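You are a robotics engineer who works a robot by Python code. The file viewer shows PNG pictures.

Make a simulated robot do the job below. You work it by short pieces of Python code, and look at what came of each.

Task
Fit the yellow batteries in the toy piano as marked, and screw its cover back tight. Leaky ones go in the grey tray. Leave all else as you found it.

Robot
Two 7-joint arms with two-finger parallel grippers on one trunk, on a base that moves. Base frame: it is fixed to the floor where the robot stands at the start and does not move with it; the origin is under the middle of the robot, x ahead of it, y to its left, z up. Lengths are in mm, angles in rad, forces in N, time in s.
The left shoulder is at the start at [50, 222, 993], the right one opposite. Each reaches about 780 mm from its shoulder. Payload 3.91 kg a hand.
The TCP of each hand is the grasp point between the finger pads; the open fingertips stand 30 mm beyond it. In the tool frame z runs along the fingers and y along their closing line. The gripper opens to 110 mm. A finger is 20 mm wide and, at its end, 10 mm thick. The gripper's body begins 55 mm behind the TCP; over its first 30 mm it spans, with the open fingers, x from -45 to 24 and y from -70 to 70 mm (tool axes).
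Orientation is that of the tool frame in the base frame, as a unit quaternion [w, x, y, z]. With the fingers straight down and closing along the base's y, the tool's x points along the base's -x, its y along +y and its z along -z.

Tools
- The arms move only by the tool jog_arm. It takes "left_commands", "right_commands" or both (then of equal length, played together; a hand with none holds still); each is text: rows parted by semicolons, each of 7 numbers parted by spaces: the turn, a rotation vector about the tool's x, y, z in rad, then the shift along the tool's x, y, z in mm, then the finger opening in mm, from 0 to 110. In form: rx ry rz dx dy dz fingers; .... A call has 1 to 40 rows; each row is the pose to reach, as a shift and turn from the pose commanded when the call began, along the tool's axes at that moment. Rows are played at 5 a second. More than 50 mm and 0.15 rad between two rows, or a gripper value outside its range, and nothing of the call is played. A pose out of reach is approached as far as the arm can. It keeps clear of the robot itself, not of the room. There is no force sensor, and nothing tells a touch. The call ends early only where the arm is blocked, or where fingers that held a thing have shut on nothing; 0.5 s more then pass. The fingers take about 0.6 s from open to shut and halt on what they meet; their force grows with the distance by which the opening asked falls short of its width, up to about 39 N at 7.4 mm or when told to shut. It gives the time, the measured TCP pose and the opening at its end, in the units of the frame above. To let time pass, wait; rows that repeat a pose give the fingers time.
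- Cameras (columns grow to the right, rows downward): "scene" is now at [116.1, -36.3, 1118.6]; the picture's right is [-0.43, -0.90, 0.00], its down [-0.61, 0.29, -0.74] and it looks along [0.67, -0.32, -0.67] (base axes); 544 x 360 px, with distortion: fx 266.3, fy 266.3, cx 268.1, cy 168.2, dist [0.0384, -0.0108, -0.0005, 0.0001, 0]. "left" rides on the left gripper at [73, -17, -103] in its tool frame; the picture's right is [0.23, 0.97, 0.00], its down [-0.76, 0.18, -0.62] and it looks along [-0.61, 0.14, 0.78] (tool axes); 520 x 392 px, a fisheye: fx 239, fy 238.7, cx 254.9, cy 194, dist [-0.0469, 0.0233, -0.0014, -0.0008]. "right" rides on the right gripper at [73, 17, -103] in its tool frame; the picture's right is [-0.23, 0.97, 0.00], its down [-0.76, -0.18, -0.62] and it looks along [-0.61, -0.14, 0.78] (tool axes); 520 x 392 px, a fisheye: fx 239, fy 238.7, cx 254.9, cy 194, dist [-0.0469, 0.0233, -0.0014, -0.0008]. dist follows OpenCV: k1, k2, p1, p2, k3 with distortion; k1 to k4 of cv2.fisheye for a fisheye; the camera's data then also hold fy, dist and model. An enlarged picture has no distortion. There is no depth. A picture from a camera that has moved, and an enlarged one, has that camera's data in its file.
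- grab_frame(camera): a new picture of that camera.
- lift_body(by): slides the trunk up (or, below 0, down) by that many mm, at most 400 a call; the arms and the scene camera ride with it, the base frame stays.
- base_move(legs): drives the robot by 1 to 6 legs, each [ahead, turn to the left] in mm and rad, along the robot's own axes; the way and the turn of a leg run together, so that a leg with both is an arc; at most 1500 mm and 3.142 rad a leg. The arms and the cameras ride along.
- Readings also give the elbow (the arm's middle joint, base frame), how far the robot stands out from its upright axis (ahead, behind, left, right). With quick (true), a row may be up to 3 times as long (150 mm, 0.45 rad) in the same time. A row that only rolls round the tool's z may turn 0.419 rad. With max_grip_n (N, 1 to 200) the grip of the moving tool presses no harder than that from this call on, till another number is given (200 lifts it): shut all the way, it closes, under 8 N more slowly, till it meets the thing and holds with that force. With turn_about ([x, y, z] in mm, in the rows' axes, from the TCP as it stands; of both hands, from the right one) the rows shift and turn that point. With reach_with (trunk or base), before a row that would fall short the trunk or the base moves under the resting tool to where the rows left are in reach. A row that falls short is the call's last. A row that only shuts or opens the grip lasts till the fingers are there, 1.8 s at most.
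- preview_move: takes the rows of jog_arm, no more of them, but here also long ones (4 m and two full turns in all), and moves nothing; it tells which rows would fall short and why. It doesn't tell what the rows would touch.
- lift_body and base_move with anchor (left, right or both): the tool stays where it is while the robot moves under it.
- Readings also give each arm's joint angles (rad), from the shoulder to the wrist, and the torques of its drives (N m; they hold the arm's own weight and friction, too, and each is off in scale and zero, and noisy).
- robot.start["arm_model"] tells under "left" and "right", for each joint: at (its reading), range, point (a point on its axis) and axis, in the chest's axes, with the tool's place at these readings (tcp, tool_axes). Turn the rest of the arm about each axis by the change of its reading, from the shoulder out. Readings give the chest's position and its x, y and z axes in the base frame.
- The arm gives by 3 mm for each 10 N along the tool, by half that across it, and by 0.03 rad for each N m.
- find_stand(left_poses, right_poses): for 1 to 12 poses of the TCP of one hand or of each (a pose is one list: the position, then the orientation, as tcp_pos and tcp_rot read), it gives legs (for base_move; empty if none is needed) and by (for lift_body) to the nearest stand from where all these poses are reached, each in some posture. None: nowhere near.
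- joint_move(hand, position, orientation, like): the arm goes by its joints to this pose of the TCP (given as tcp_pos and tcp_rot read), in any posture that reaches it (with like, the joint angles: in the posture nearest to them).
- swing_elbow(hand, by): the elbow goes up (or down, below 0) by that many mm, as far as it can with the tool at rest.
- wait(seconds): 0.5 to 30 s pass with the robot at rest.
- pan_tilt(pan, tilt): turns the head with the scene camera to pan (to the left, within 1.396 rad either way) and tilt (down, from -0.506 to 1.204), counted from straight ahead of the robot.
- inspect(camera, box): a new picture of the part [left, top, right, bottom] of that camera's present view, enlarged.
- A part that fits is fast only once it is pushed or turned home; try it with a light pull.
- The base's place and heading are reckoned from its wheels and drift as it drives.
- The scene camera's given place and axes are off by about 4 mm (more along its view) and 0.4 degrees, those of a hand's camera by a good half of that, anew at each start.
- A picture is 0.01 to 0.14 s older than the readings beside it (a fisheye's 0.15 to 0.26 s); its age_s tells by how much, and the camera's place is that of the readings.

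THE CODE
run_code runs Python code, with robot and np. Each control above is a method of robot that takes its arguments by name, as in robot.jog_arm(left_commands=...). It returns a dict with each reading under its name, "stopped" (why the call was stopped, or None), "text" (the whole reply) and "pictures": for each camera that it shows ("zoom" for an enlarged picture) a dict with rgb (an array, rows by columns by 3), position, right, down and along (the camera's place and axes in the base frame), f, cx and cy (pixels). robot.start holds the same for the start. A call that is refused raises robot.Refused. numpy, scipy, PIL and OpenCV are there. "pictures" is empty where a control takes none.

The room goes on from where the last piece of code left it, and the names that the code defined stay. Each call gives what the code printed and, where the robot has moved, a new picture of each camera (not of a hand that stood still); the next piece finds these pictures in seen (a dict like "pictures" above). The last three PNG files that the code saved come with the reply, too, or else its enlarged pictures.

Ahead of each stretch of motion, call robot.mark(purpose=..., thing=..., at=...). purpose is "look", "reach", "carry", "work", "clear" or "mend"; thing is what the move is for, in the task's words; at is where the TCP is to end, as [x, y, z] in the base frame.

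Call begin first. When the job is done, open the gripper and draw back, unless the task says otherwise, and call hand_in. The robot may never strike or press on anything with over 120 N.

Request:
begin()

```text
The code runs in /workdir/runs/start0.
time_s: 0.0
left_tcp_pos: [465.4, 16.5, 953.4]
left_tcp_rot: [0.0, 0.0, 1.0, 0.0]
left_grip_width: 109.7
left_joint angles: [1.85, 0.211, -1.47, 1.321, -1.34, 1.789, -1.99]
left_joint torques: [14.41, 0.55, 5.5, -0.71, 0.06, 0.02, -0.09]
left_elbow: [330.4, 268.1, 1074.1]
right_tcp_pos: [357.0, -299.7, 969.3]
right_tcp_rot: [0.0, 0.0, 1.0, 0.0]
right_grip_width: 109.8
right_joint angles: [-0.253, 2.208, 0.517, 1.97, -0.93, 1.499, -2.517]
right_joint torques: [7.81, 6.39, 5.01, -2.02, 0.01, -0.02, 0.0]
right_elbow: [111.7, -457.3, 1169.2]
trunk travel left (down, up): [-235.0, 247.0]
robot x, y, heading: [-1.9, -2.6, -0.0]
stands out: [510.0, 293.0, 328.0, 530.0]
chest position: [0.2, 0.9, 992.8]
chest axes: [[1.0, 0.0, 0.0], [0.0, 1.0, 0.0], [0.0, 0.0, 1.0]]
head pan, tilt: [-0.445, 0.74]
at 0 s; pictures: scene, right, left
```

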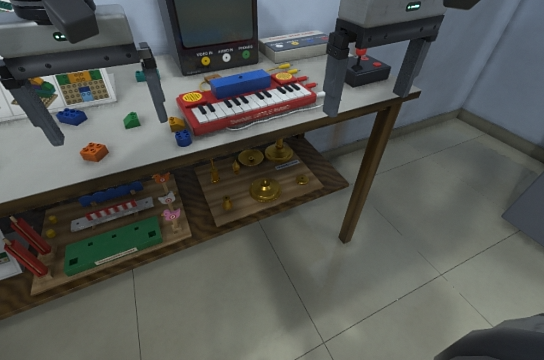

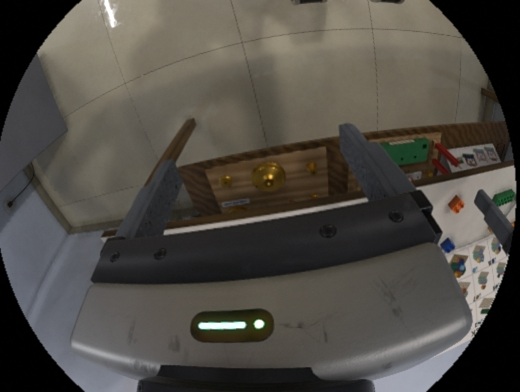

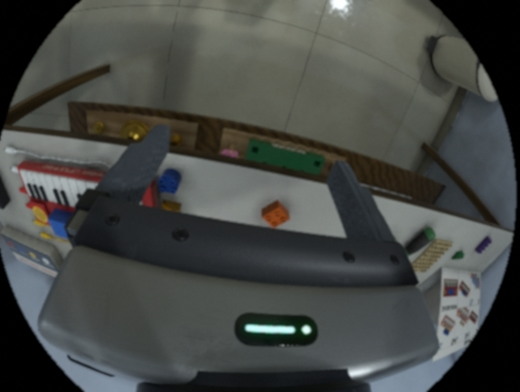

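```python
print(robot.start.keys())
print(robot.start['text'])
print(robot.start['arm_model'])
r=robot.inspect(camera='scene',box=[160,40,340,160])
print(r['text']); 
z=r['pictures']['zoom']; print({k:v for k,v in z.items() if k!='rgb'}, z['rgb'].shape)
print({k:v for k,v in robot.start['pictures']['scene'].items() if k!='rgb'})
print({k:v for k,v in robot.start['pictures']['left'].items() if k!='rgb'})
```

```text
dict_keys(['stopped', 'text', 'time_s', 'left_tcp_pos', 'left_tcp_rot', 'left_grip_width', 'left_joint angles', 'left_joint torques', 'left_elbow', 'right_tcp_pos', 'right_tcp_rot', 'right_grip_width', 'right_joint angles', 'right_joint torques', 'right_elbow', 'trunk travel left (down, up)', 'robot x, y, heading', 'stands out', 'chest position', 'chest axes', 'head pan, tilt', 'pictures', 'arm_model'])
time_s: 0.0
left_tcp_pos: [465.4, 16.5, 953.4]
left_tcp_rot: [0.0, 0.0, 1.0, 0.0]
left_grip_width: 109.7
left_joint angles: [1.85, 0.211, -1.47, 1.321, -1.34, 1.789, -1.99]
left_joint torques: [14.41, 0.55, 5.5, -0.71, 0.06, 0.02, -0.09]
left_elbow: [330.4, 268.1, 1074.1]
right_tcp_pos: [357.0, -299.7, 969.3]
right_tcp_rot: [0.0, 0.0, 1.0, 0.0]
right_grip_width: 109.8
right_joint angles: [-0.253, 2.208, 0.517, 1.97, -0.93, 1.499, -2.517]
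right_joint torques: [7.81, 6.39, 5.01, -2.02, 0.01, -0.02, 0.0]
right_elbow: [111.7, -457.3, 1169.2]
trunk travel left (down, up): [-235.0, 247.0]
robot x, y, heading: [-1.9, -2.6, -0.0]
stands out: [510.0, 293.0, 328.0, 530.0]
chest position: [0.2, 0.9, 992.8]
chest axes: [[1.0, 0.0, 0.0], [0.0, 1.0, 0.0], [0.0, 0.0, 1.0]]
head pan, tilt: [-0.445, 0.74]
{'left': {'at': [1.84953, 0.21049, -1.46974, 1.32191, -1.34059, 1.78809, -1.9902], 'range': [[-1.15192, 2.96706], [-0.40143, 2.56563], [-2.56563, 2.56563], [0.03491, 2.51327], [-2.86234, 2.86234], [-2.00713, 2.00713], [-3.00197, 3.00197]], 'point': [[50.0, 157.8, 0.0], [50.0, 222.2, 0.0], [133.9, 240.9, 24.0], [333.2, 265.0, 83.1], [387.3, 191.6, 107.5], [465.4, 17.0, 149.7], [465.3, 17.0, 94.7]], 'axis': [[0.0, -1.0, 0.0], [-0.2751, 0.0, 0.9614], [-0.9402, -0.2089, -0.269], [0.2939, -0.0986, -0.9507], [-0.3984, 0.8915, -0.2156], [0.913, 0.4079, -0.0001], [0.0001, 0.0001, 1.0]], 'slides': [False, False, False, False, False, False, False], 'tcp': [465.3, 17.0, -40.3], 'tool_axes': [[-1.0, -0.0008, 0.0001], [-0.0008, 1.0, -0.0001], [-0.0001, -0.0001, -1.0]]}, 'right': {'at': [-0.2522, 2.20837, 0.51644, 1.971, -0.93026, 1.49994, -2.51659], 'range': [[-1.15192, 2.96706], [-0.40143, 2.56563], [-2.56563, 2.56563], [0.03491, 2.51327], [-2.86234, 2.86234], [-2.00713, 2.00713], [-3.00197, 3.00197]], 'point': [[50.0, -157.8, 0.0], [50.0, -222.2, 0.0], [63.3, -294.0, 51.5], [113.0, -455.5, 174.9], [197.6, -414.2, 180.3], [356.0, -299.9, 166.5], [356.0, -299.9, 111.5]], 'axis': [[0.0, -1.0, 0.0], [-0.9684, 0.0, 0.2495], [0.1485, -0.8036, 0.5764], [-0.3038, 0.5176, 0.7999], [0.8088, 0.5838, -0.0705], [-0.5852, 0.8109, 0.0002], [0.0, 0.0003, -1.0]], 'slides': [False, False, False, False, False, False, False], 'tcp': [356.1, -299.8, -23.5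], 'tool_axes': [[-1.0, -0.0001, 0.0], [-0.0001, 1.0, 0.0003], [0.0, 0.0003, -1.0]]}}
3.01 times; it has an f, cx and cy of its own
{'position': array([ 116.1,  -36.3, 1118.6]), 'right': array([-0.4301, -0.9028,  0.    ]), 'down': array([-0.6084,  0.2898, -0.7388]), 'along': array([ 0.667 , -0.3177, -0.6739]), 'f': 802.7, 'cx': 325.9, 'cy': 382.9, 'age_s': 0.035} (358, 544, 3)
{'position': array([ 116.1,  -36.3, 1118.6]), 'right': array([-0.4301, -0.9028,  0.    ]), 'down': array([-0.6084,  0.2898, -0.7388]), 'along': array([ 0.667 , -0.3177, -0.6739]), 'f': 266.3, 'cx': 268.1, 'cy': 168.2, 'fy': 266.3, 'dist': array([ 0.0384, -0.0108, -0.0005,  0.0001,  0.    ]), 'model': 'radial', 'age_s': 0.035}
{'position': array([3.9300e+02, 9.0000e-01, 1.0565e+03]), 'right': array([-2.276e-01,  9.738e-01,  4.000e-04]), 'down': array([0.7619, 0.1778, 0.6228]), 'along': array([ 0.6064,  0.1422, -0.7823]), 'f': 239.0, 'cx': 254.9, 'cy': 194.0, 'fy': 238.7, 'dist': array([-0.0469,  0.0233, -0.0014, -0.0008]), 'model': 'fisheye', 'age_s': 0.215}
at 0 s; pictures: 002_zoom.png
```

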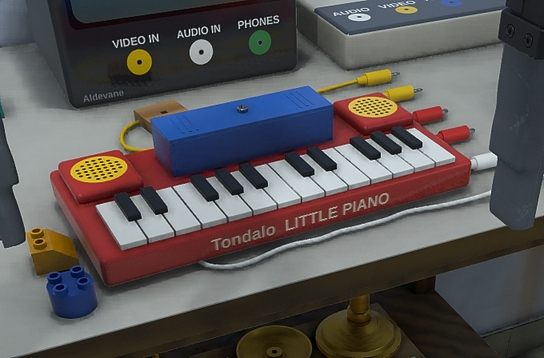

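```python
from PIL import Image
import cv2
def save(p,name,scale=1):
    im=Image.fromarray(p['rgb'] if isinstance(p,dict) else p)
    if scale!=1: im=im.resize((int(im.width*scale),int(im.height*scale)),Image.LANCZOS)
    im.save(name)
robot.mark(purpose='look',thing='yellow batteries, screwdriver and grey tray',at=[465,16,953])
r=robot.pan_tilt(pan=0.45,tilt=0.65)
print(r['text'])
```

```text
time_s: 1.6
left_tcp_pos: [465.4, 16.5, 953.4]
left_tcp_rot: [0.0, 0.0, 1.0, 0.0]
left_grip_width: 109.7
left_joint angles: [1.85, 0.211, -1.47, 1.321, -1.34, 1.787, -1.99]
left_joint torques: [14.87, 0.8, 5.99, -1.0, 0.08, 0.07, -0.13]
left_elbow: [330.4, 268.1, 1074.1]
right_tcp_pos: [356.9, -299.7, 969.2]
right_tcp_rot: [0.0, 0.0, 1.0, 0.0]
right_grip_width: 109.8
right_joint angles: [-0.253, 2.208, 0.517, 1.97, -0.93, 1.499, -2.517]
right_joint torques: [7.85, 6.39, 4.95, -2.09, 0.02, -0.01, -0.01]
right_elbow: [111.7, -457.3, 1169.2]
trunk travel left (down, up): [-235.0, 247.0]
robot x, y, heading: [-1.9, -2.6, -0.0]
stands out: [510.0, 293.0, 328.0, 530.0]
chest position: [0.2, 0.9, 992.8]
chest axes: [[1.0, 0.0, 0.0], [0.0, 1.0, 0.0], [0.0, 0.0, 1.0]]
head pan, tilt: [0.449, 0.649]
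at 2 s; pictures: scene
```

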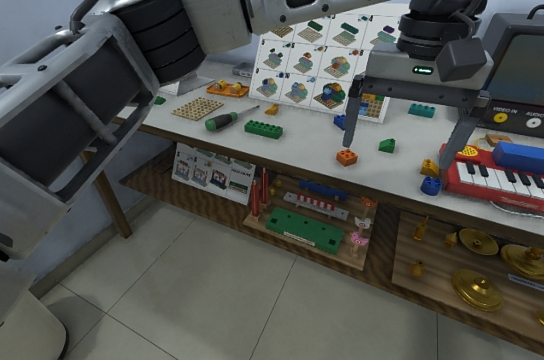

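```python
S1=seen['scene']
print({k:v for k,v in S1.items() if k!='rgb'})
for i,b in enumerate([[150,50,300,150],[195,55,275,108],[195,95,275,148]]):
    z=robot.inspect(camera='scene',box=b)['pictures']['zoom']; save(z,f'z{i}.png',1.5)
    globals()[f'Z1_{i}']=z
```

```text
{'position': array([ 119.1,   38.1, 1126.4]), 'right': array([ 0.4342, -0.9008,  0.    ]), 'down': array([-0.5448, -0.2626, -0.7963]), 'along': array([ 0.7173,  0.3458, -0.6048]), 'f': 266.3, 'cx': 268.1, 'cy': 168.2, 'fy': 266.3, 'dist': array([ 0.0384, -0.0108, -0.0005,  0.0001,  0.    ]), 'model': 'radial', 'age_s': 0.027}
at 2 s; pictures: z0.png, z1.png, z2.png
```

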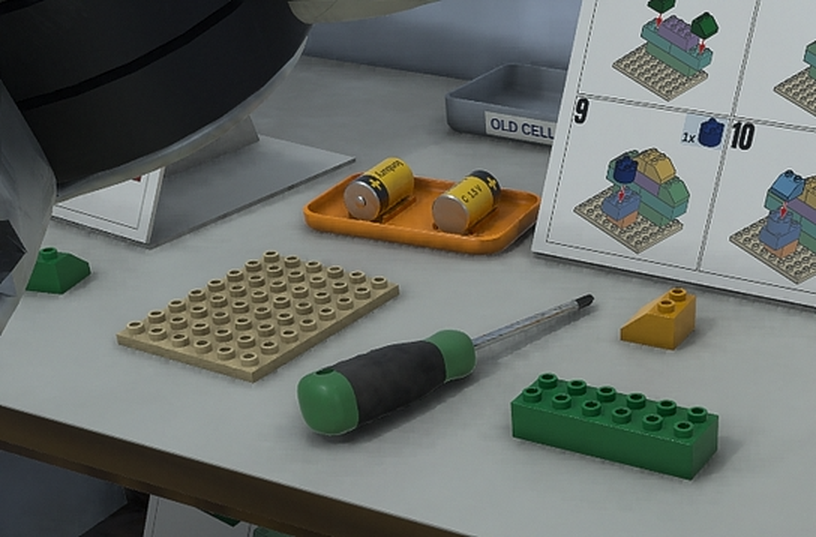

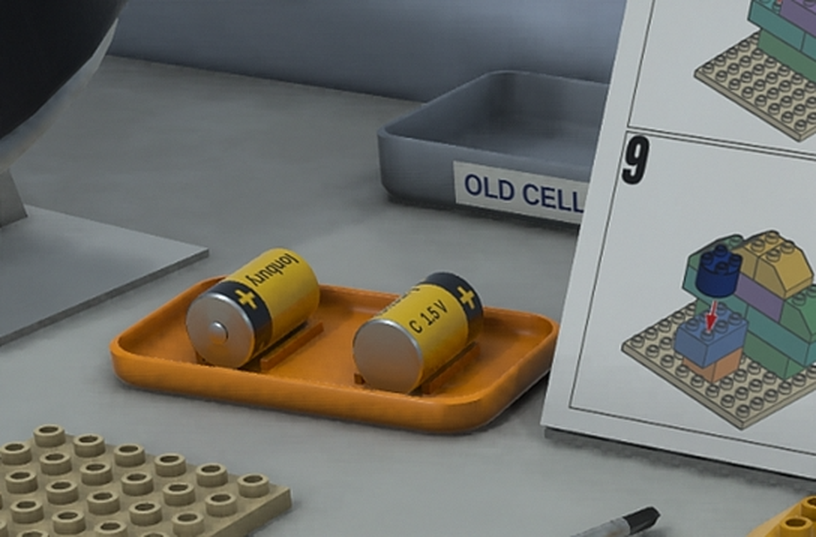

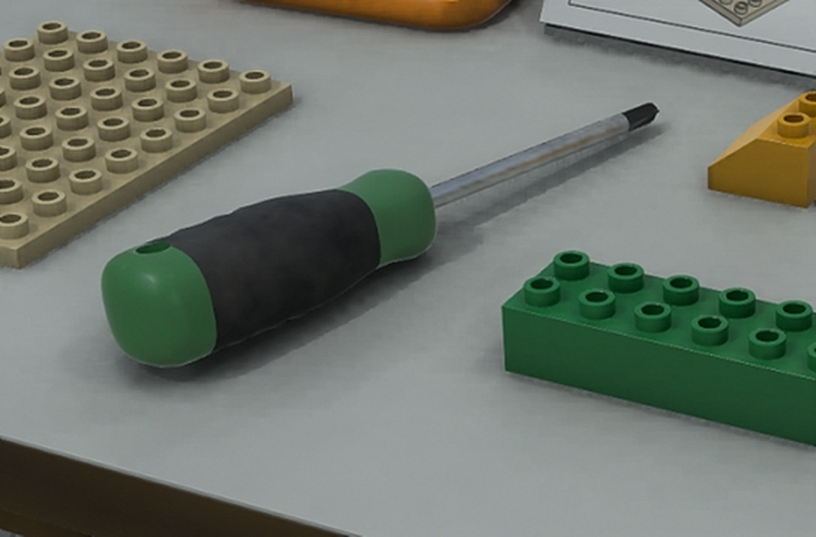

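```python
from scipy.spatial.transform import Rotation as Rot
np.set_printoptions(precision=3,suppress=True)
def camR(p): return np.array([p['right'],p['down'],p['along']],float).T
def ray(p,u,v):
    K=np.array([[p['f'],0,p['cx']],[0,p.get('fy',p['f']),p['cy']],[0,0,1.]])
    pt=np.array([[[u,v]]],float)
    m=p.get('model')
    if m=='fisheye': n=cv2.fisheye.undistortPoints(pt,K,np.array(p['dist'],float))[0,0]
    elif m=='radial': n=cv2.undistortPoints(pt,K,np.array(p['dist'],float))[0,0]
    else: n=np.array([(u-p['cx'])/p['f'],(v-p['cy'])/p['f']])
    d=camR(p)@np.array([n[0],n[1],1.]); return np.array(p['position'],float),d/np.linalg.norm(d)
def onz(p,u,v,z):
    o,d=ray(p,u,v); return o+d*(z-o[2])/d[2]
def proj(p,X):
    X=np.atleast_2d(np.array(X,float)); c=(X-np.array(p['position']))@camR(p)
    K=np.array([[p['f'],0,p['cx']],[0,p.get('fy',p['f']),p['cy']],[0,0,1.]])
    m=p.get('model')
    if m=='fisheye': o=cv2.fisheye.projectPoints(c.reshape(-1,1,3),np.zeros(3),np.zeros(3),K,np.array(p['dist'],float))[0].reshape(-1,2)
    elif m=='radial': o=cv2.projectPoints(c.reshape(-1,1,3),np.zeros(3),np.zeros(3),K,np.array(p['dist'],float))[0].reshape(-1,2)
    else: o=c[:,:2]/c[:,2:]*p['f']+[p['cx'],p['cy']]
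    return o
def tri(*obs):
    A=np.zeros((3,3));b=np.zeros(3);rs=[]
    for p,u,v in obs:
        o,d=ray(p,u,v);M=np.eye(3)-np.outer(d,d);A+=M;b+=M@o;rs.append((o,d))
    X=np.linalg.solve(A,b)
    return X,[round(float(np.linalg.norm(np.cross(X-o,d))),2) for o,d in rs]
def zoom(cam,box,name=None,scale=1.5):
    z=robot.inspect(camera=cam,box=[int(x) for x in box])['pictures']['zoom']
    if name: save(z,name,scale)
    return z
Za=zoom('scene',[320,125,410,185],'a.png',2)
Zb=zoom('left',[235,180,315,240],'b.png',2)
Zc=zoom('scene',[420,120,544,202],'c.png',2)
print(Za['rgb'].shape,Zb['rgb'].shape)
```

```text
(358, 544, 3) (520, 520, 3)
at 2 s; pictures: a.png, b.png, c.png
```

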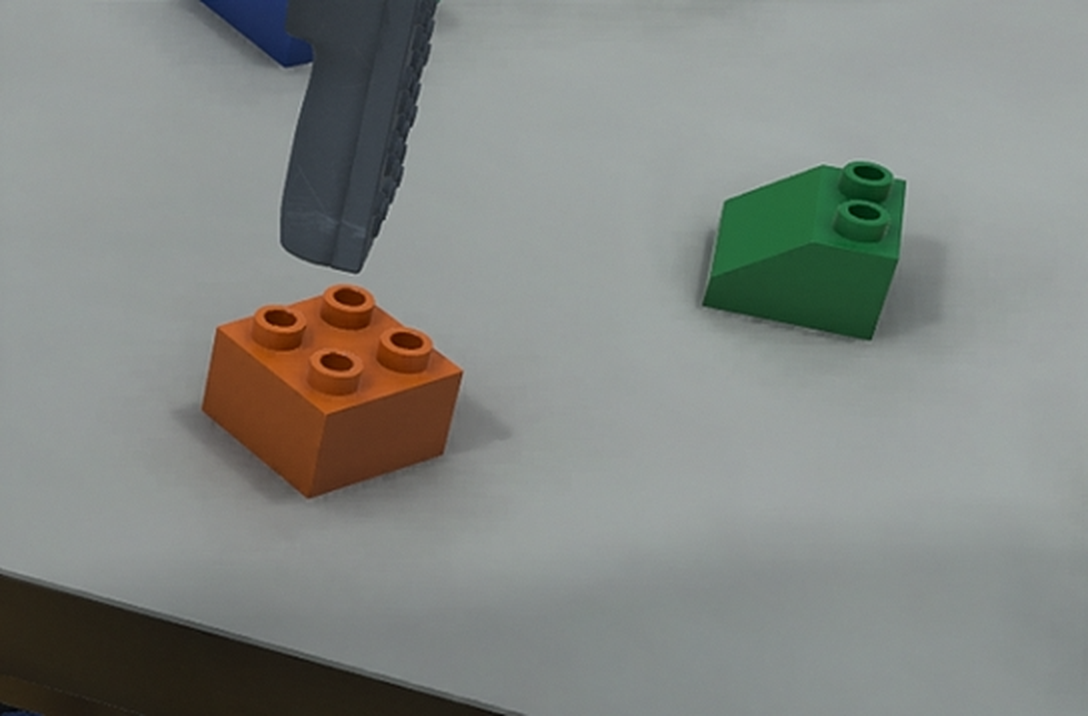

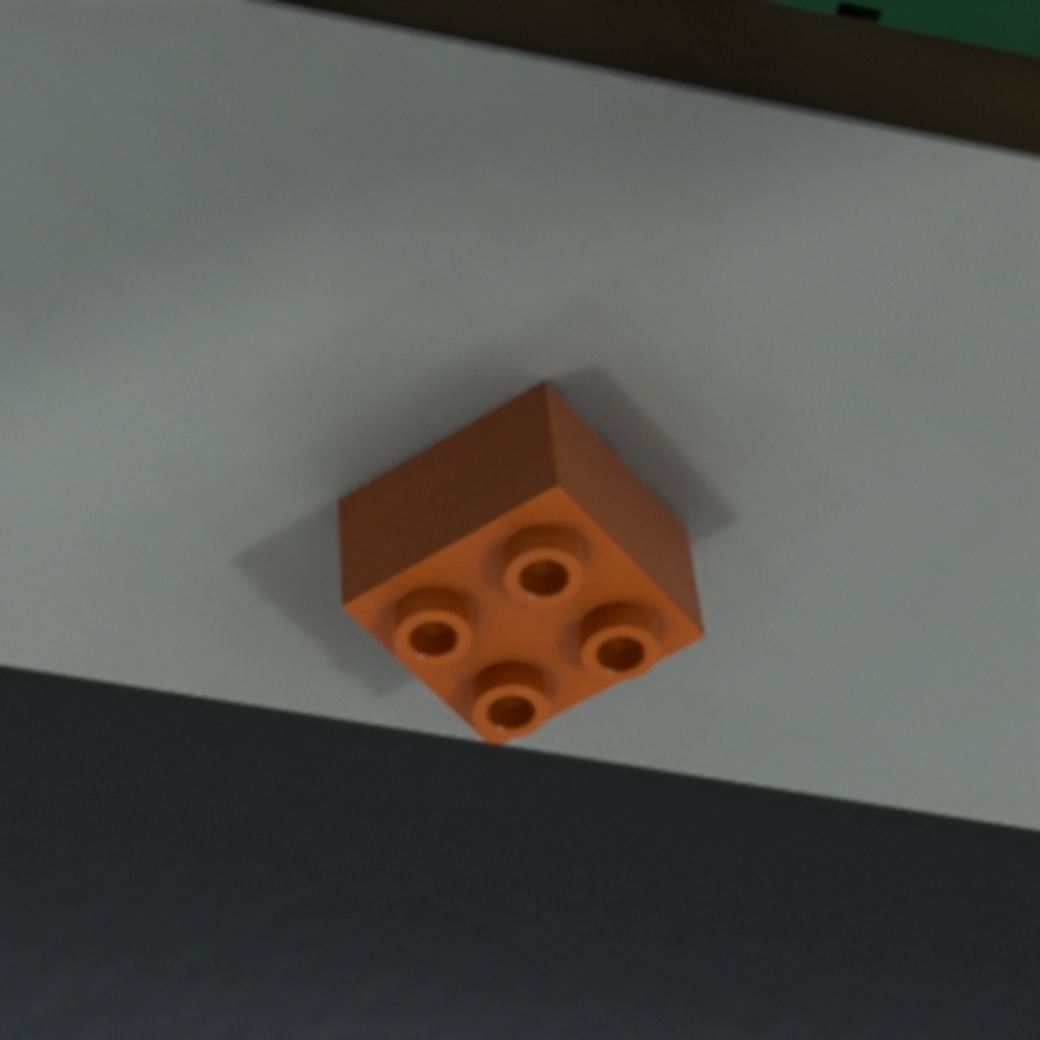

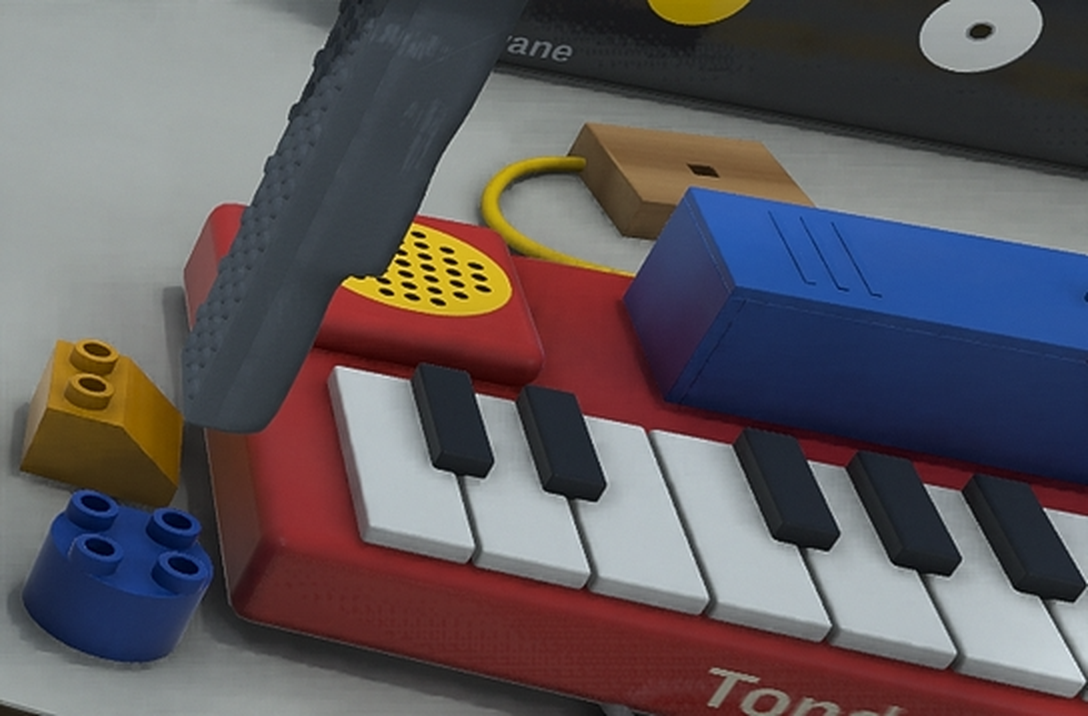

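```python
def P(p,u,v,s=2): return (p,(u+0.5)/s-0.5,(v+0.5)/s-0.5)
for a,b in [((309,497),(546,381)),((326,414),(559,487)),((463,371),(343,605)),((217,327),(705,633)),((443,454),(338,501)),((202,408),(686,526))]:
    print(tri(P(Za,*a),P(Zb,*b)))
Z0=z=None
S0=robot.start['pictures']['scene']
```

```text
(array([614.578,  89.696, 774.503]), [0.38, 0.38])
(array([615.744,  90.107, 792.416]), [0.25, 0.25])
(array([640.645,  70.305, 792.128]), [0.45, 0.45])
(array([634.937, 114.718, 792.383]), [0.4, 0.4])
(array([640.782,  70.188, 773.149]), [0.5, 0.5])
(array([634.089, 114.345, 774.221]), [0.65, 0.65])
at 2 s; pictures: none, as the robot has not moved
```

```python
TZ=773
def O(p,u,v,z,s=1.5): return onz(*P(p,u,v,s),z)
print('driver butt',O(Z1_2,130,315,TZ+16),'handle end',O(Z1_2,432,197,TZ+14),'tip',O(Z1_2,660,110,TZ+10))
print('bat1 +end',O(Z1_1,218,331,TZ+17),'far',O(Z1_1,290,283,TZ+17))
print('bat2 -end',O(Z1_1,387,355,TZ+17),'far',O(Z1_1,452,305,TZ+17))
print('orange tray',[O(Z1_1,*q,TZ+10) for q in [(112,350),(450,410),(560,325),(215,278)]])
print('grey tray',[O(Z1_1,*q,zz) for q,zz in [((385,200),TZ),((580,225),TZ),((380,130),TZ+25),((500,70),TZ+25)]])
print('card corner',O(Z1_1,541,425,TZ), onz(S1,383,122,TZ))
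print('card top', ray(S1,265,15), ray(S1,408,3))
print('table edge',O(Za,0,570,TZ,2),O(Za,520,712,TZ,2), O(Z1_2,0,437,TZ))
print('piano corner',O(Zc,235,612,TZ,2))
print('screw', tri((S0,240.5,77.5),(S1,543,153)))
print('cover corner top', tri((S0,215.5,87.3),P(Zc,737,288)))
print('plate',[O(Z1_0,*q,TZ) for q in [(118,343),(252,381),(399,293)]])
print('green brick',[O(Z1_0,*q,TZ) for q in [(513,436),(692,478),(717,451)]])
save(S1,'s1.png',2.5); save(S0,'s0.png',2.5); save(robot.start['pictures']['left'],'l0.png',2.5)
```

```text
driver butt [615.56  454.505 789.   ] handle end [712.509 421.731 787.   ] tip [800.413 394.729 783.   ]
bat1 +end [852.964 589.388 790.   ] far [902.365 593.032 790.   ]
bat2 -end [859.127 526.532 790.   ] far [908.418 530.8   790.   ]
orange tray [array([837.908, 623.151, 783.   ]), array([842.465, 493.026, 783.   ]), array([924.368, 497.491, 783.   ]), array([911.266, 631.713, 783.   ])]
grey tray [array([1037.103,  638.989,  773.   ]), array([1044.592,  555.315,  773.   ]), array([1043.091,  642.651,  798.   ]), array([1134.318,  640.826,  798.   ])]
card corner [865.567 472.73  773.   ] [872.151  42.168 773.   ]
card top (array([ 119.1,   38.1, 1126.4]), array([ 0.888,  0.439, -0.132])) (array([ 119.1,   38.1, 1126.4]), array([ 0.995,  0.033, -0.095]))
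table edge [571.211 135.14  773.   ] [571.848  44.237 773.   ] [571.791 465.433 773.   ]
piano corner [ 624.644 -101.739  773.   ]
screw (array([ 816.797, -282.797,  795.374]), [0.22, 0.22])
cover corner top (array([ 695.53 , -177.438,  839.469]), [0.02, 0.02])
plate [array([653.674, 615.381, 773.   ]), array([649.304, 520.451, 773.   ]), array([776.964, 512.408, 773.   ])]
green brick [array([658.038, 367.414, 773.   ]), array([659.851, 271.267, 773.   ]), array([688.299, 270.662, 773.   ])]
at 2 s; pictures: s1.png, s0.png, l0.png
```

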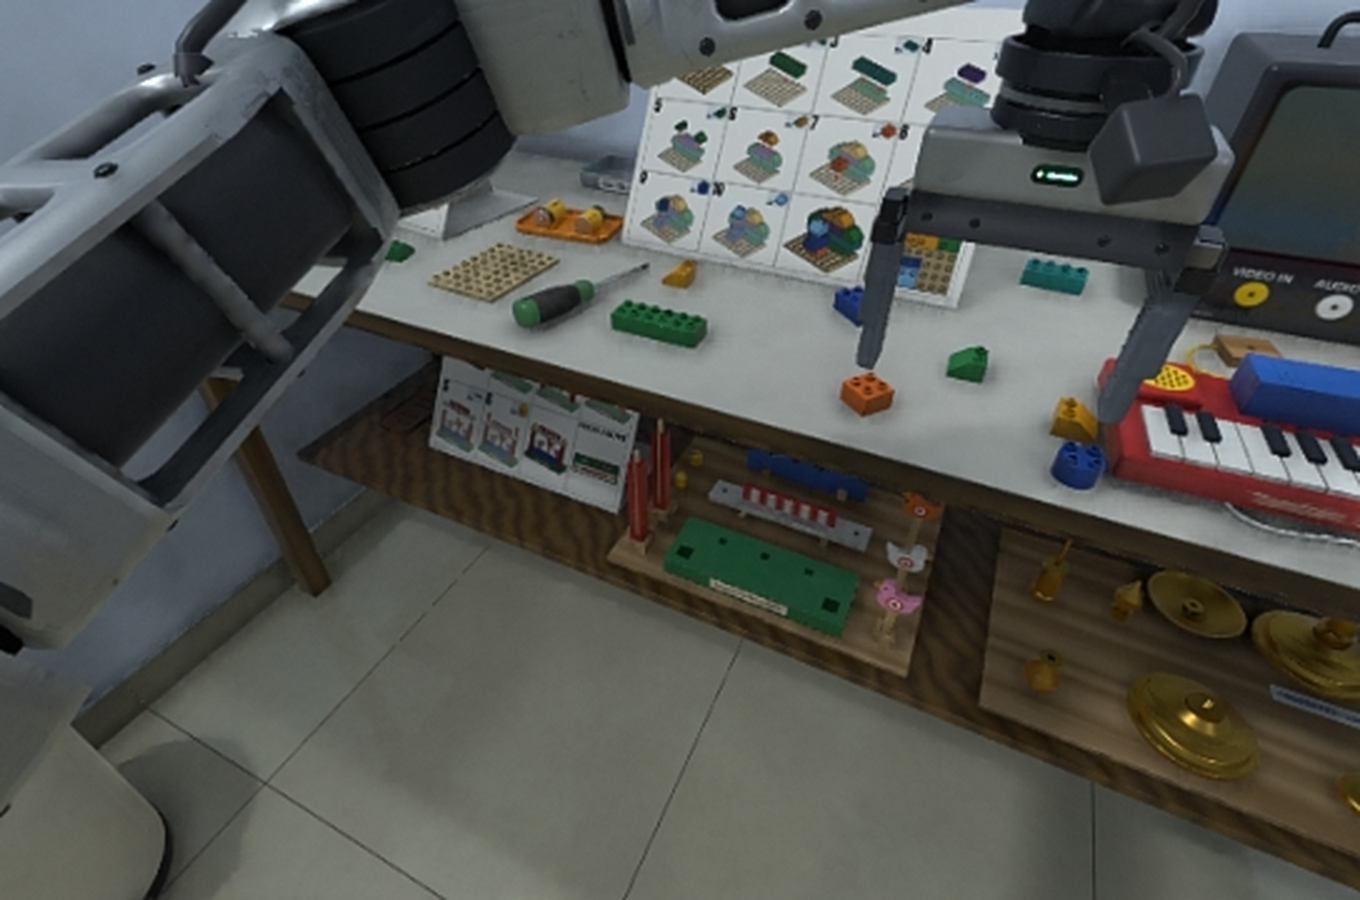

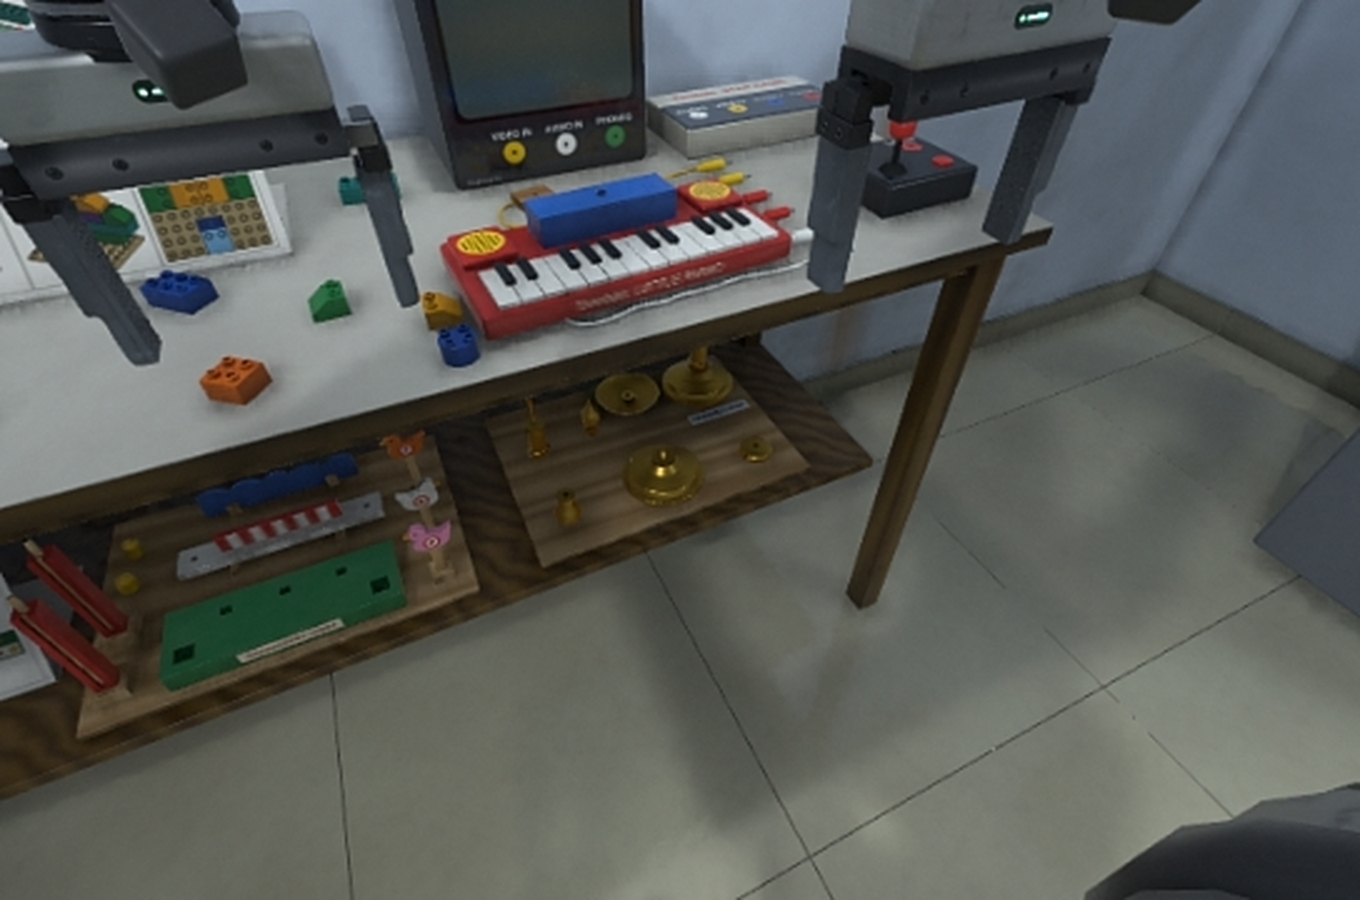

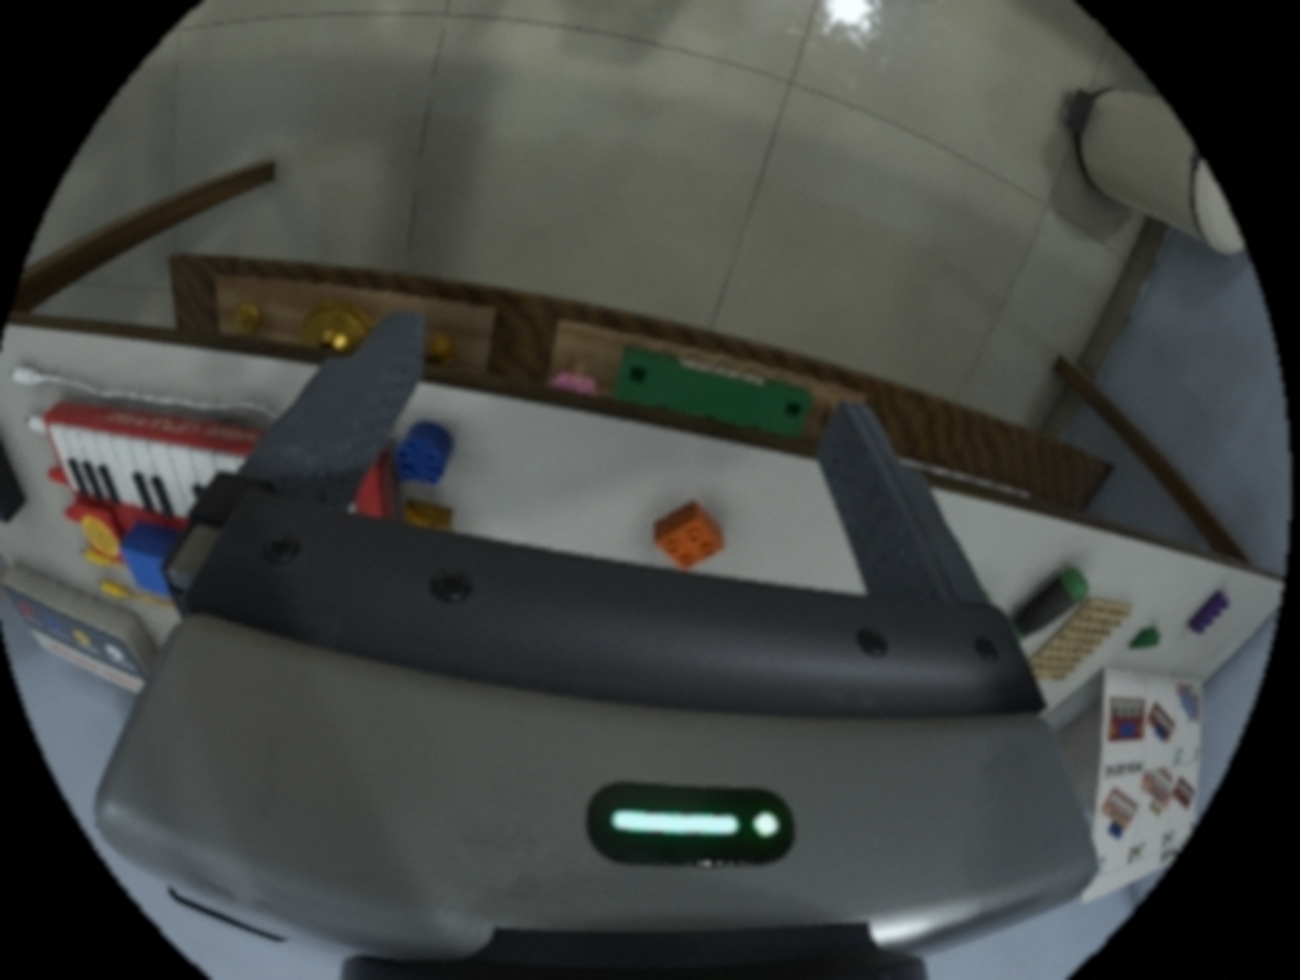

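```python
R0=robot.start['pictures']['right']; L0=robot.start['pictures']['left']
print('base bits',onz(R0,310,3,0),onz(R0,385,2,0),onz(R0,310,3,60),onz(R0,385,2,60))
print('leg R',onz(S0,345,242,0),'leg L',onz(S1,127,238,0))
print('shelf corner R',tri((S0,349,185.5),(L0,68,102)),'L',tri((S1,119.5,182.5),(L0,445,185.5)))
print('bin',onz(S1,66,340,0),onz(L0,430,40,0),onz(L0,432,62,0))
print('screw',onz(S0,240.5,77.5,839))
print('tv',onz(S0,183,76,TZ),onz(S0,258,64,TZ),'joystick',onz(S0,353,87,TZ))
z=zoom('right',[250,0,450,80],'a.png',1.5)
save(R0,'r0.png',2)
print(robot.find_stand(left_poses=[[670,436,790,0,0,1,0]],right_poses=[[722,-249,1010,0,0,1,0],[722,-249,1060,0,0,1,0]])['text'])
```

```text
base bits [168.039 -17.279   0.   ] [166.219 349.733   0.   ] [174.469 -32.084  60.   ] [172.75  314.401  60.   ]
leg R [ 595.095 -669.873    0.   ] leg L [ 603.063 1078.869    0.   ]
shelf corner R (array([ 689.539, -697.796,  292.987]), [5.77, 5.77]) L (array([ 717.353, 1144.131,  261.016]), [1.71, 1.71])
bin [173.253 900.794   0.   ] [ 60.539 817.316   0.   ] [163.56  879.107   0.   ]
screw [ 721.772 -249.374  839.   ]
tv [ 948.503 -144.032  773.   ] [ 938.381 -390.619  773.   ] joystick [ 664.803 -566.675  773.   ]
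legs: [[300.0, 0.0]]
by: 0.0
at 2 s; pictures: scene, a.png, r0.png
```

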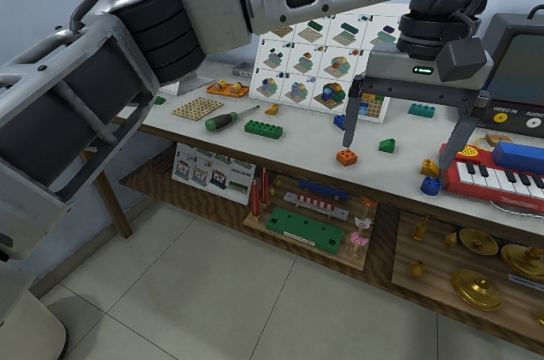

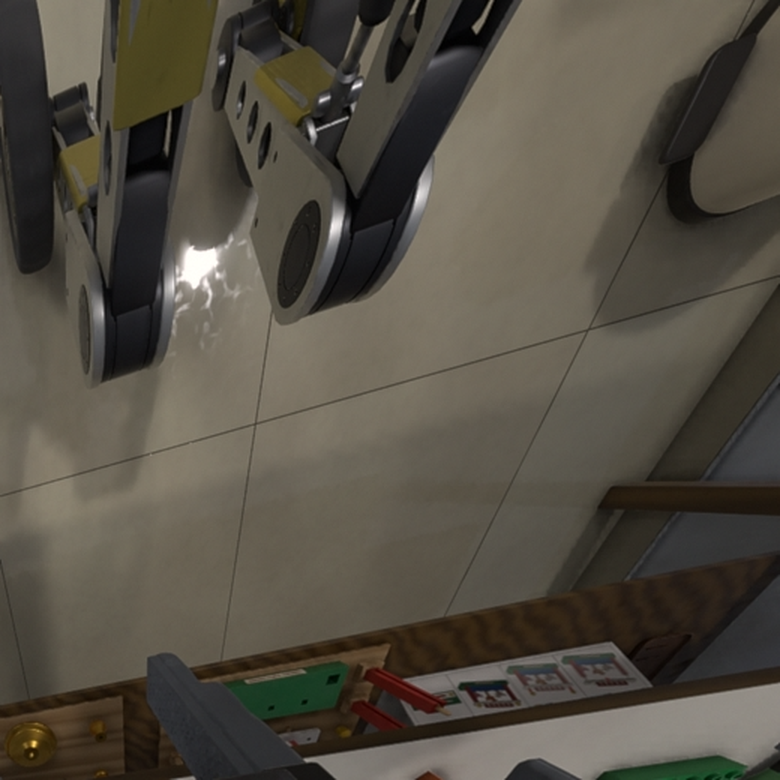

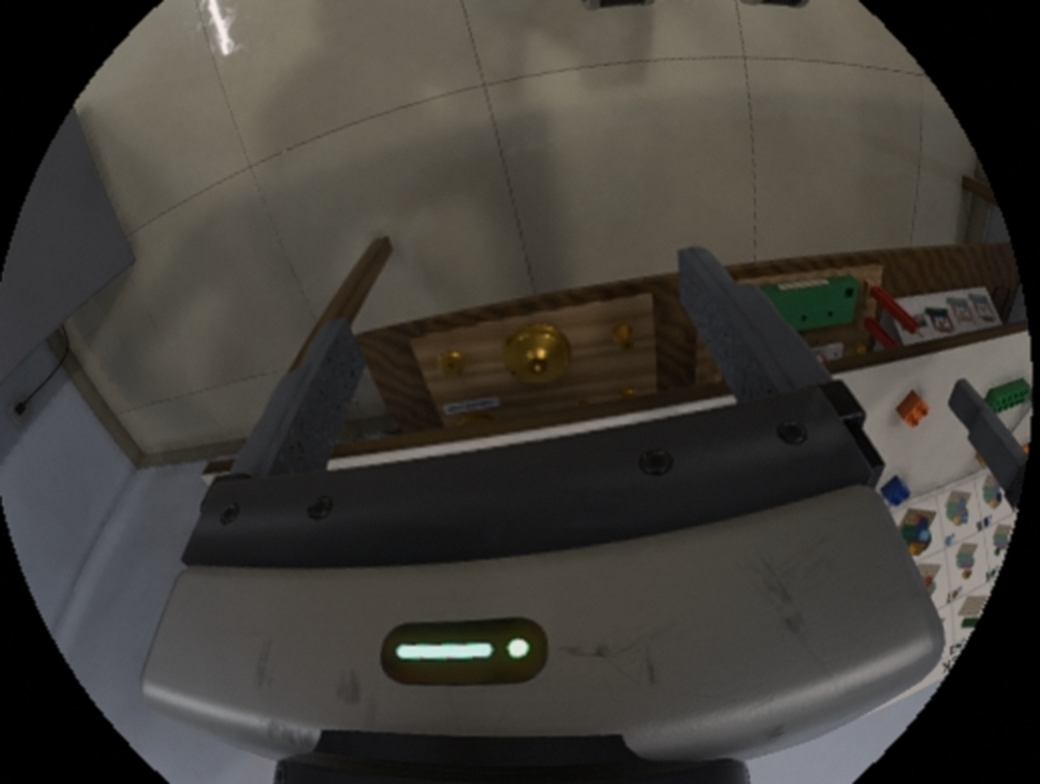

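```python
B1=zoom('right',[180,0,480,20],'a.png',1.5)
B2=zoom('left',[100,0,400,20],'b.png',1.5)
B3=zoom('left',[380,0,520,120],'c.png',1.5)
```

```text
at 2 s; pictures: a.png, b.png, c.png
```

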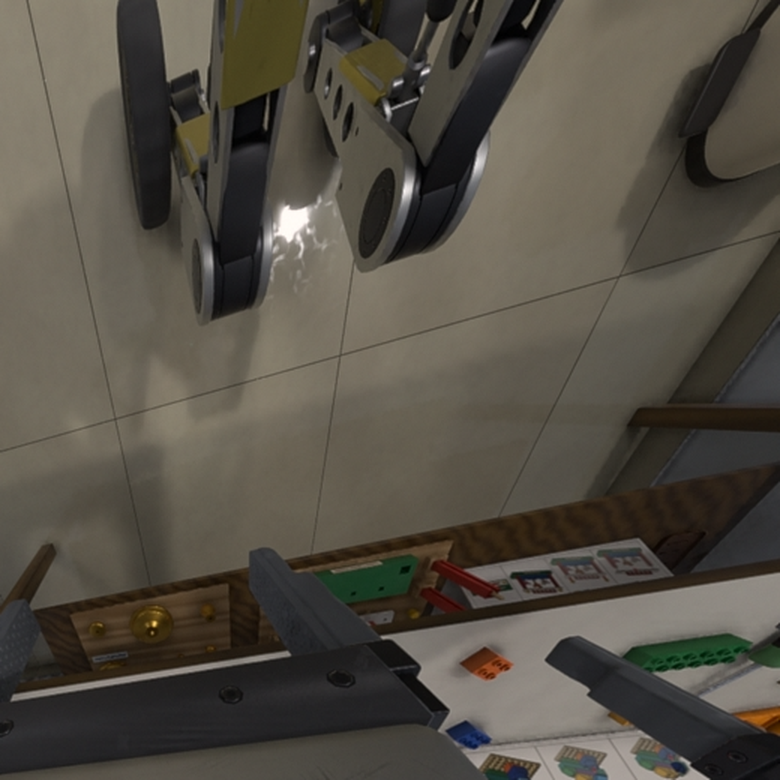

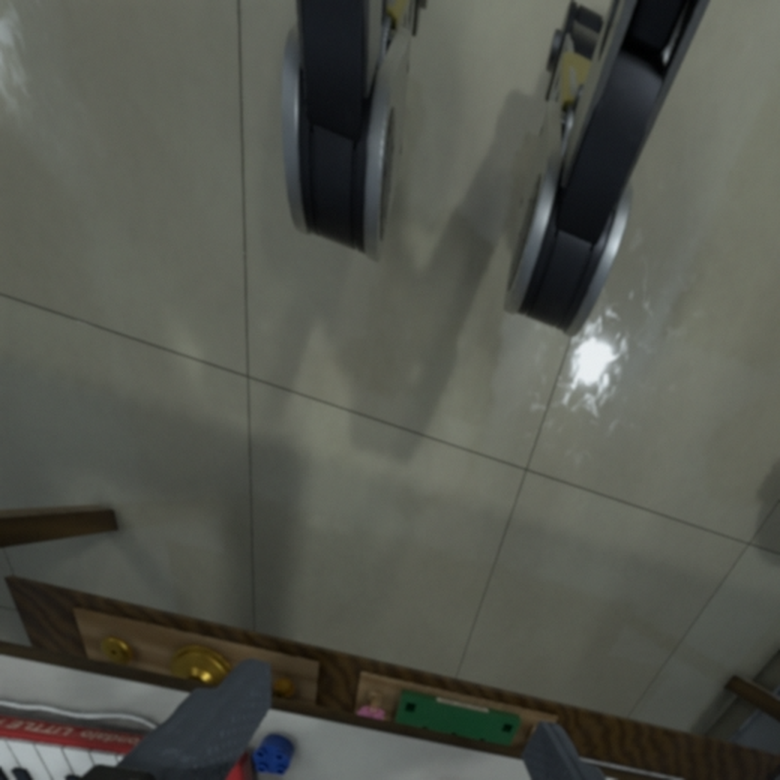

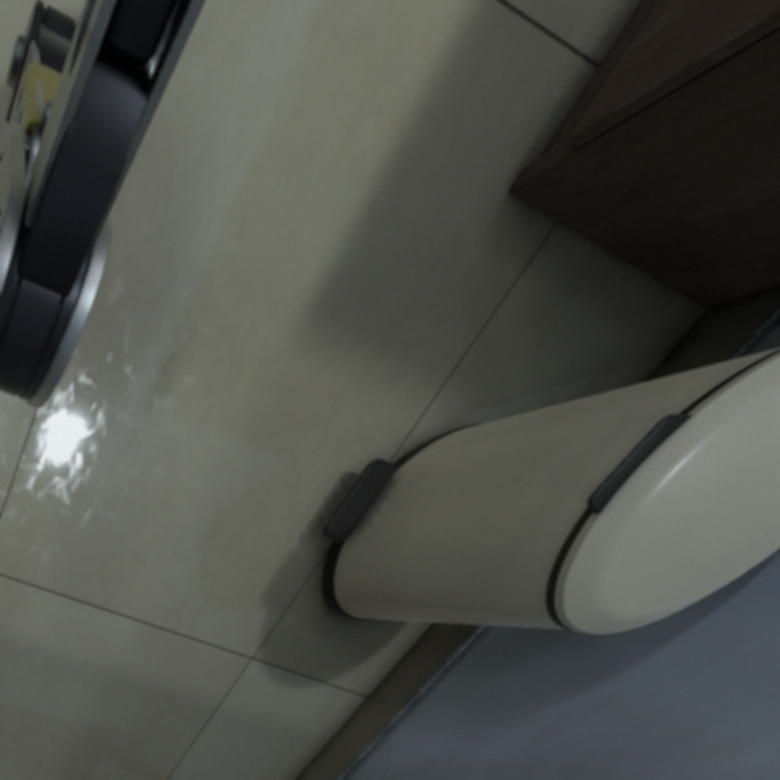

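```python
ST={}
def upd(r,show=True):
    ST.update({k:v for k,v in r.items() if k not in('pictures','text')})
    if show:
        print('t',r.get('time_s'),'stopped:',r.get('stopped'))
        for h in('left','right'):
            print(h,r[h+'_tcp_pos'],r[h+'_tcp_rot'],'g',r[h+'_grip_width'],'q',r[h+'_joint angles'],'tau',r[h+'_joint torques'],'elb',r[h+'_elbow'])
        print('base',r['robot x, y, heading'],'chest',r['chest position'],'out',r['stands out'])
    return r
robot.mark(purpose='reach',thing='screwdriver',at=[690,430,803])
upd(robot.lift_body(by=140),False)
r=upd(robot.base_move(legs=[[300,0]]))
print(r['chest axes'])
```

```text
t 6.3 stopped: None
left [762.4, 16.3, 1091.7] [0.0, 0.0, 1.0, 0.0] g 109.7 q [1.852, 0.211, -1.471, 1.323, -1.339, 1.787, -1.99] tau [15.09, 0.81, 5.94, -0.55, 0.06, -0.05, -0.13] elb [628.7, 262.6, 1215.5]
right [654.2, -301.0, 1110.5] [0.0, -0.001, 1.0, 0.0] g 109.8 q [-0.25, 2.211, 0.513, 1.969, -0.929, 1.499, -2.52] tau [8.14, 5.79, 5.01, -2.03, 0.03, -0.02, -0.01] elb [409.4, -455.8, 1308.4]
base [299.6, -0.6, 0.002] chest [298.0, -0.9, 1131.0] out [510.0, 293.0, 328.0, 530.0]
[[1.0, 0.001, -0.0002], [-0.001, 1.0, 0.0], [0.0002, 0.0, 1.0]]
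at 6 s; pictures: scene, right, left
```

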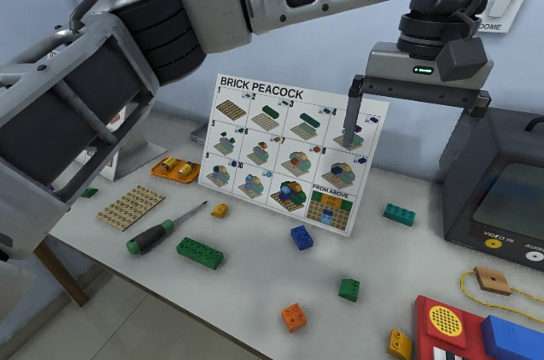

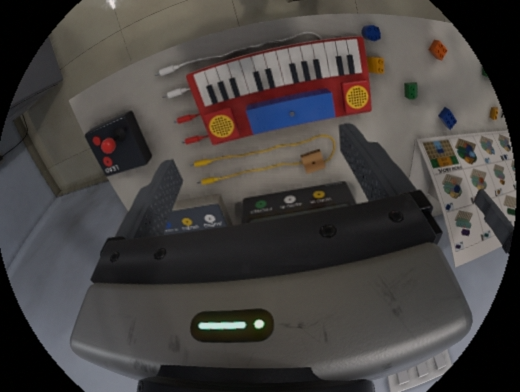

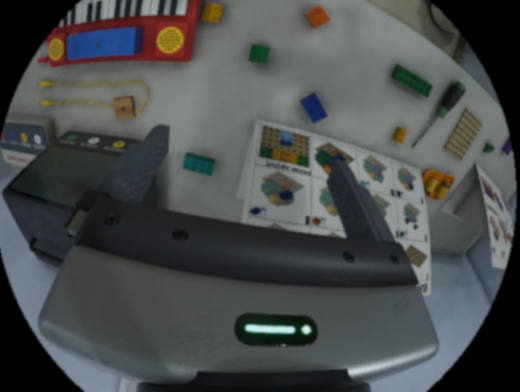

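```python
V2=dict(seen)
Ca=zoom('right',[245,70,340,155],'a.png',2)
Cb=zoom('left',[60,0,145,85],'b.png',2)
Cc=zoom('scene',[115,192,215,260],'c.png',2)
```

```text
at 6 s; pictures: a.png, b.png, c.png
```

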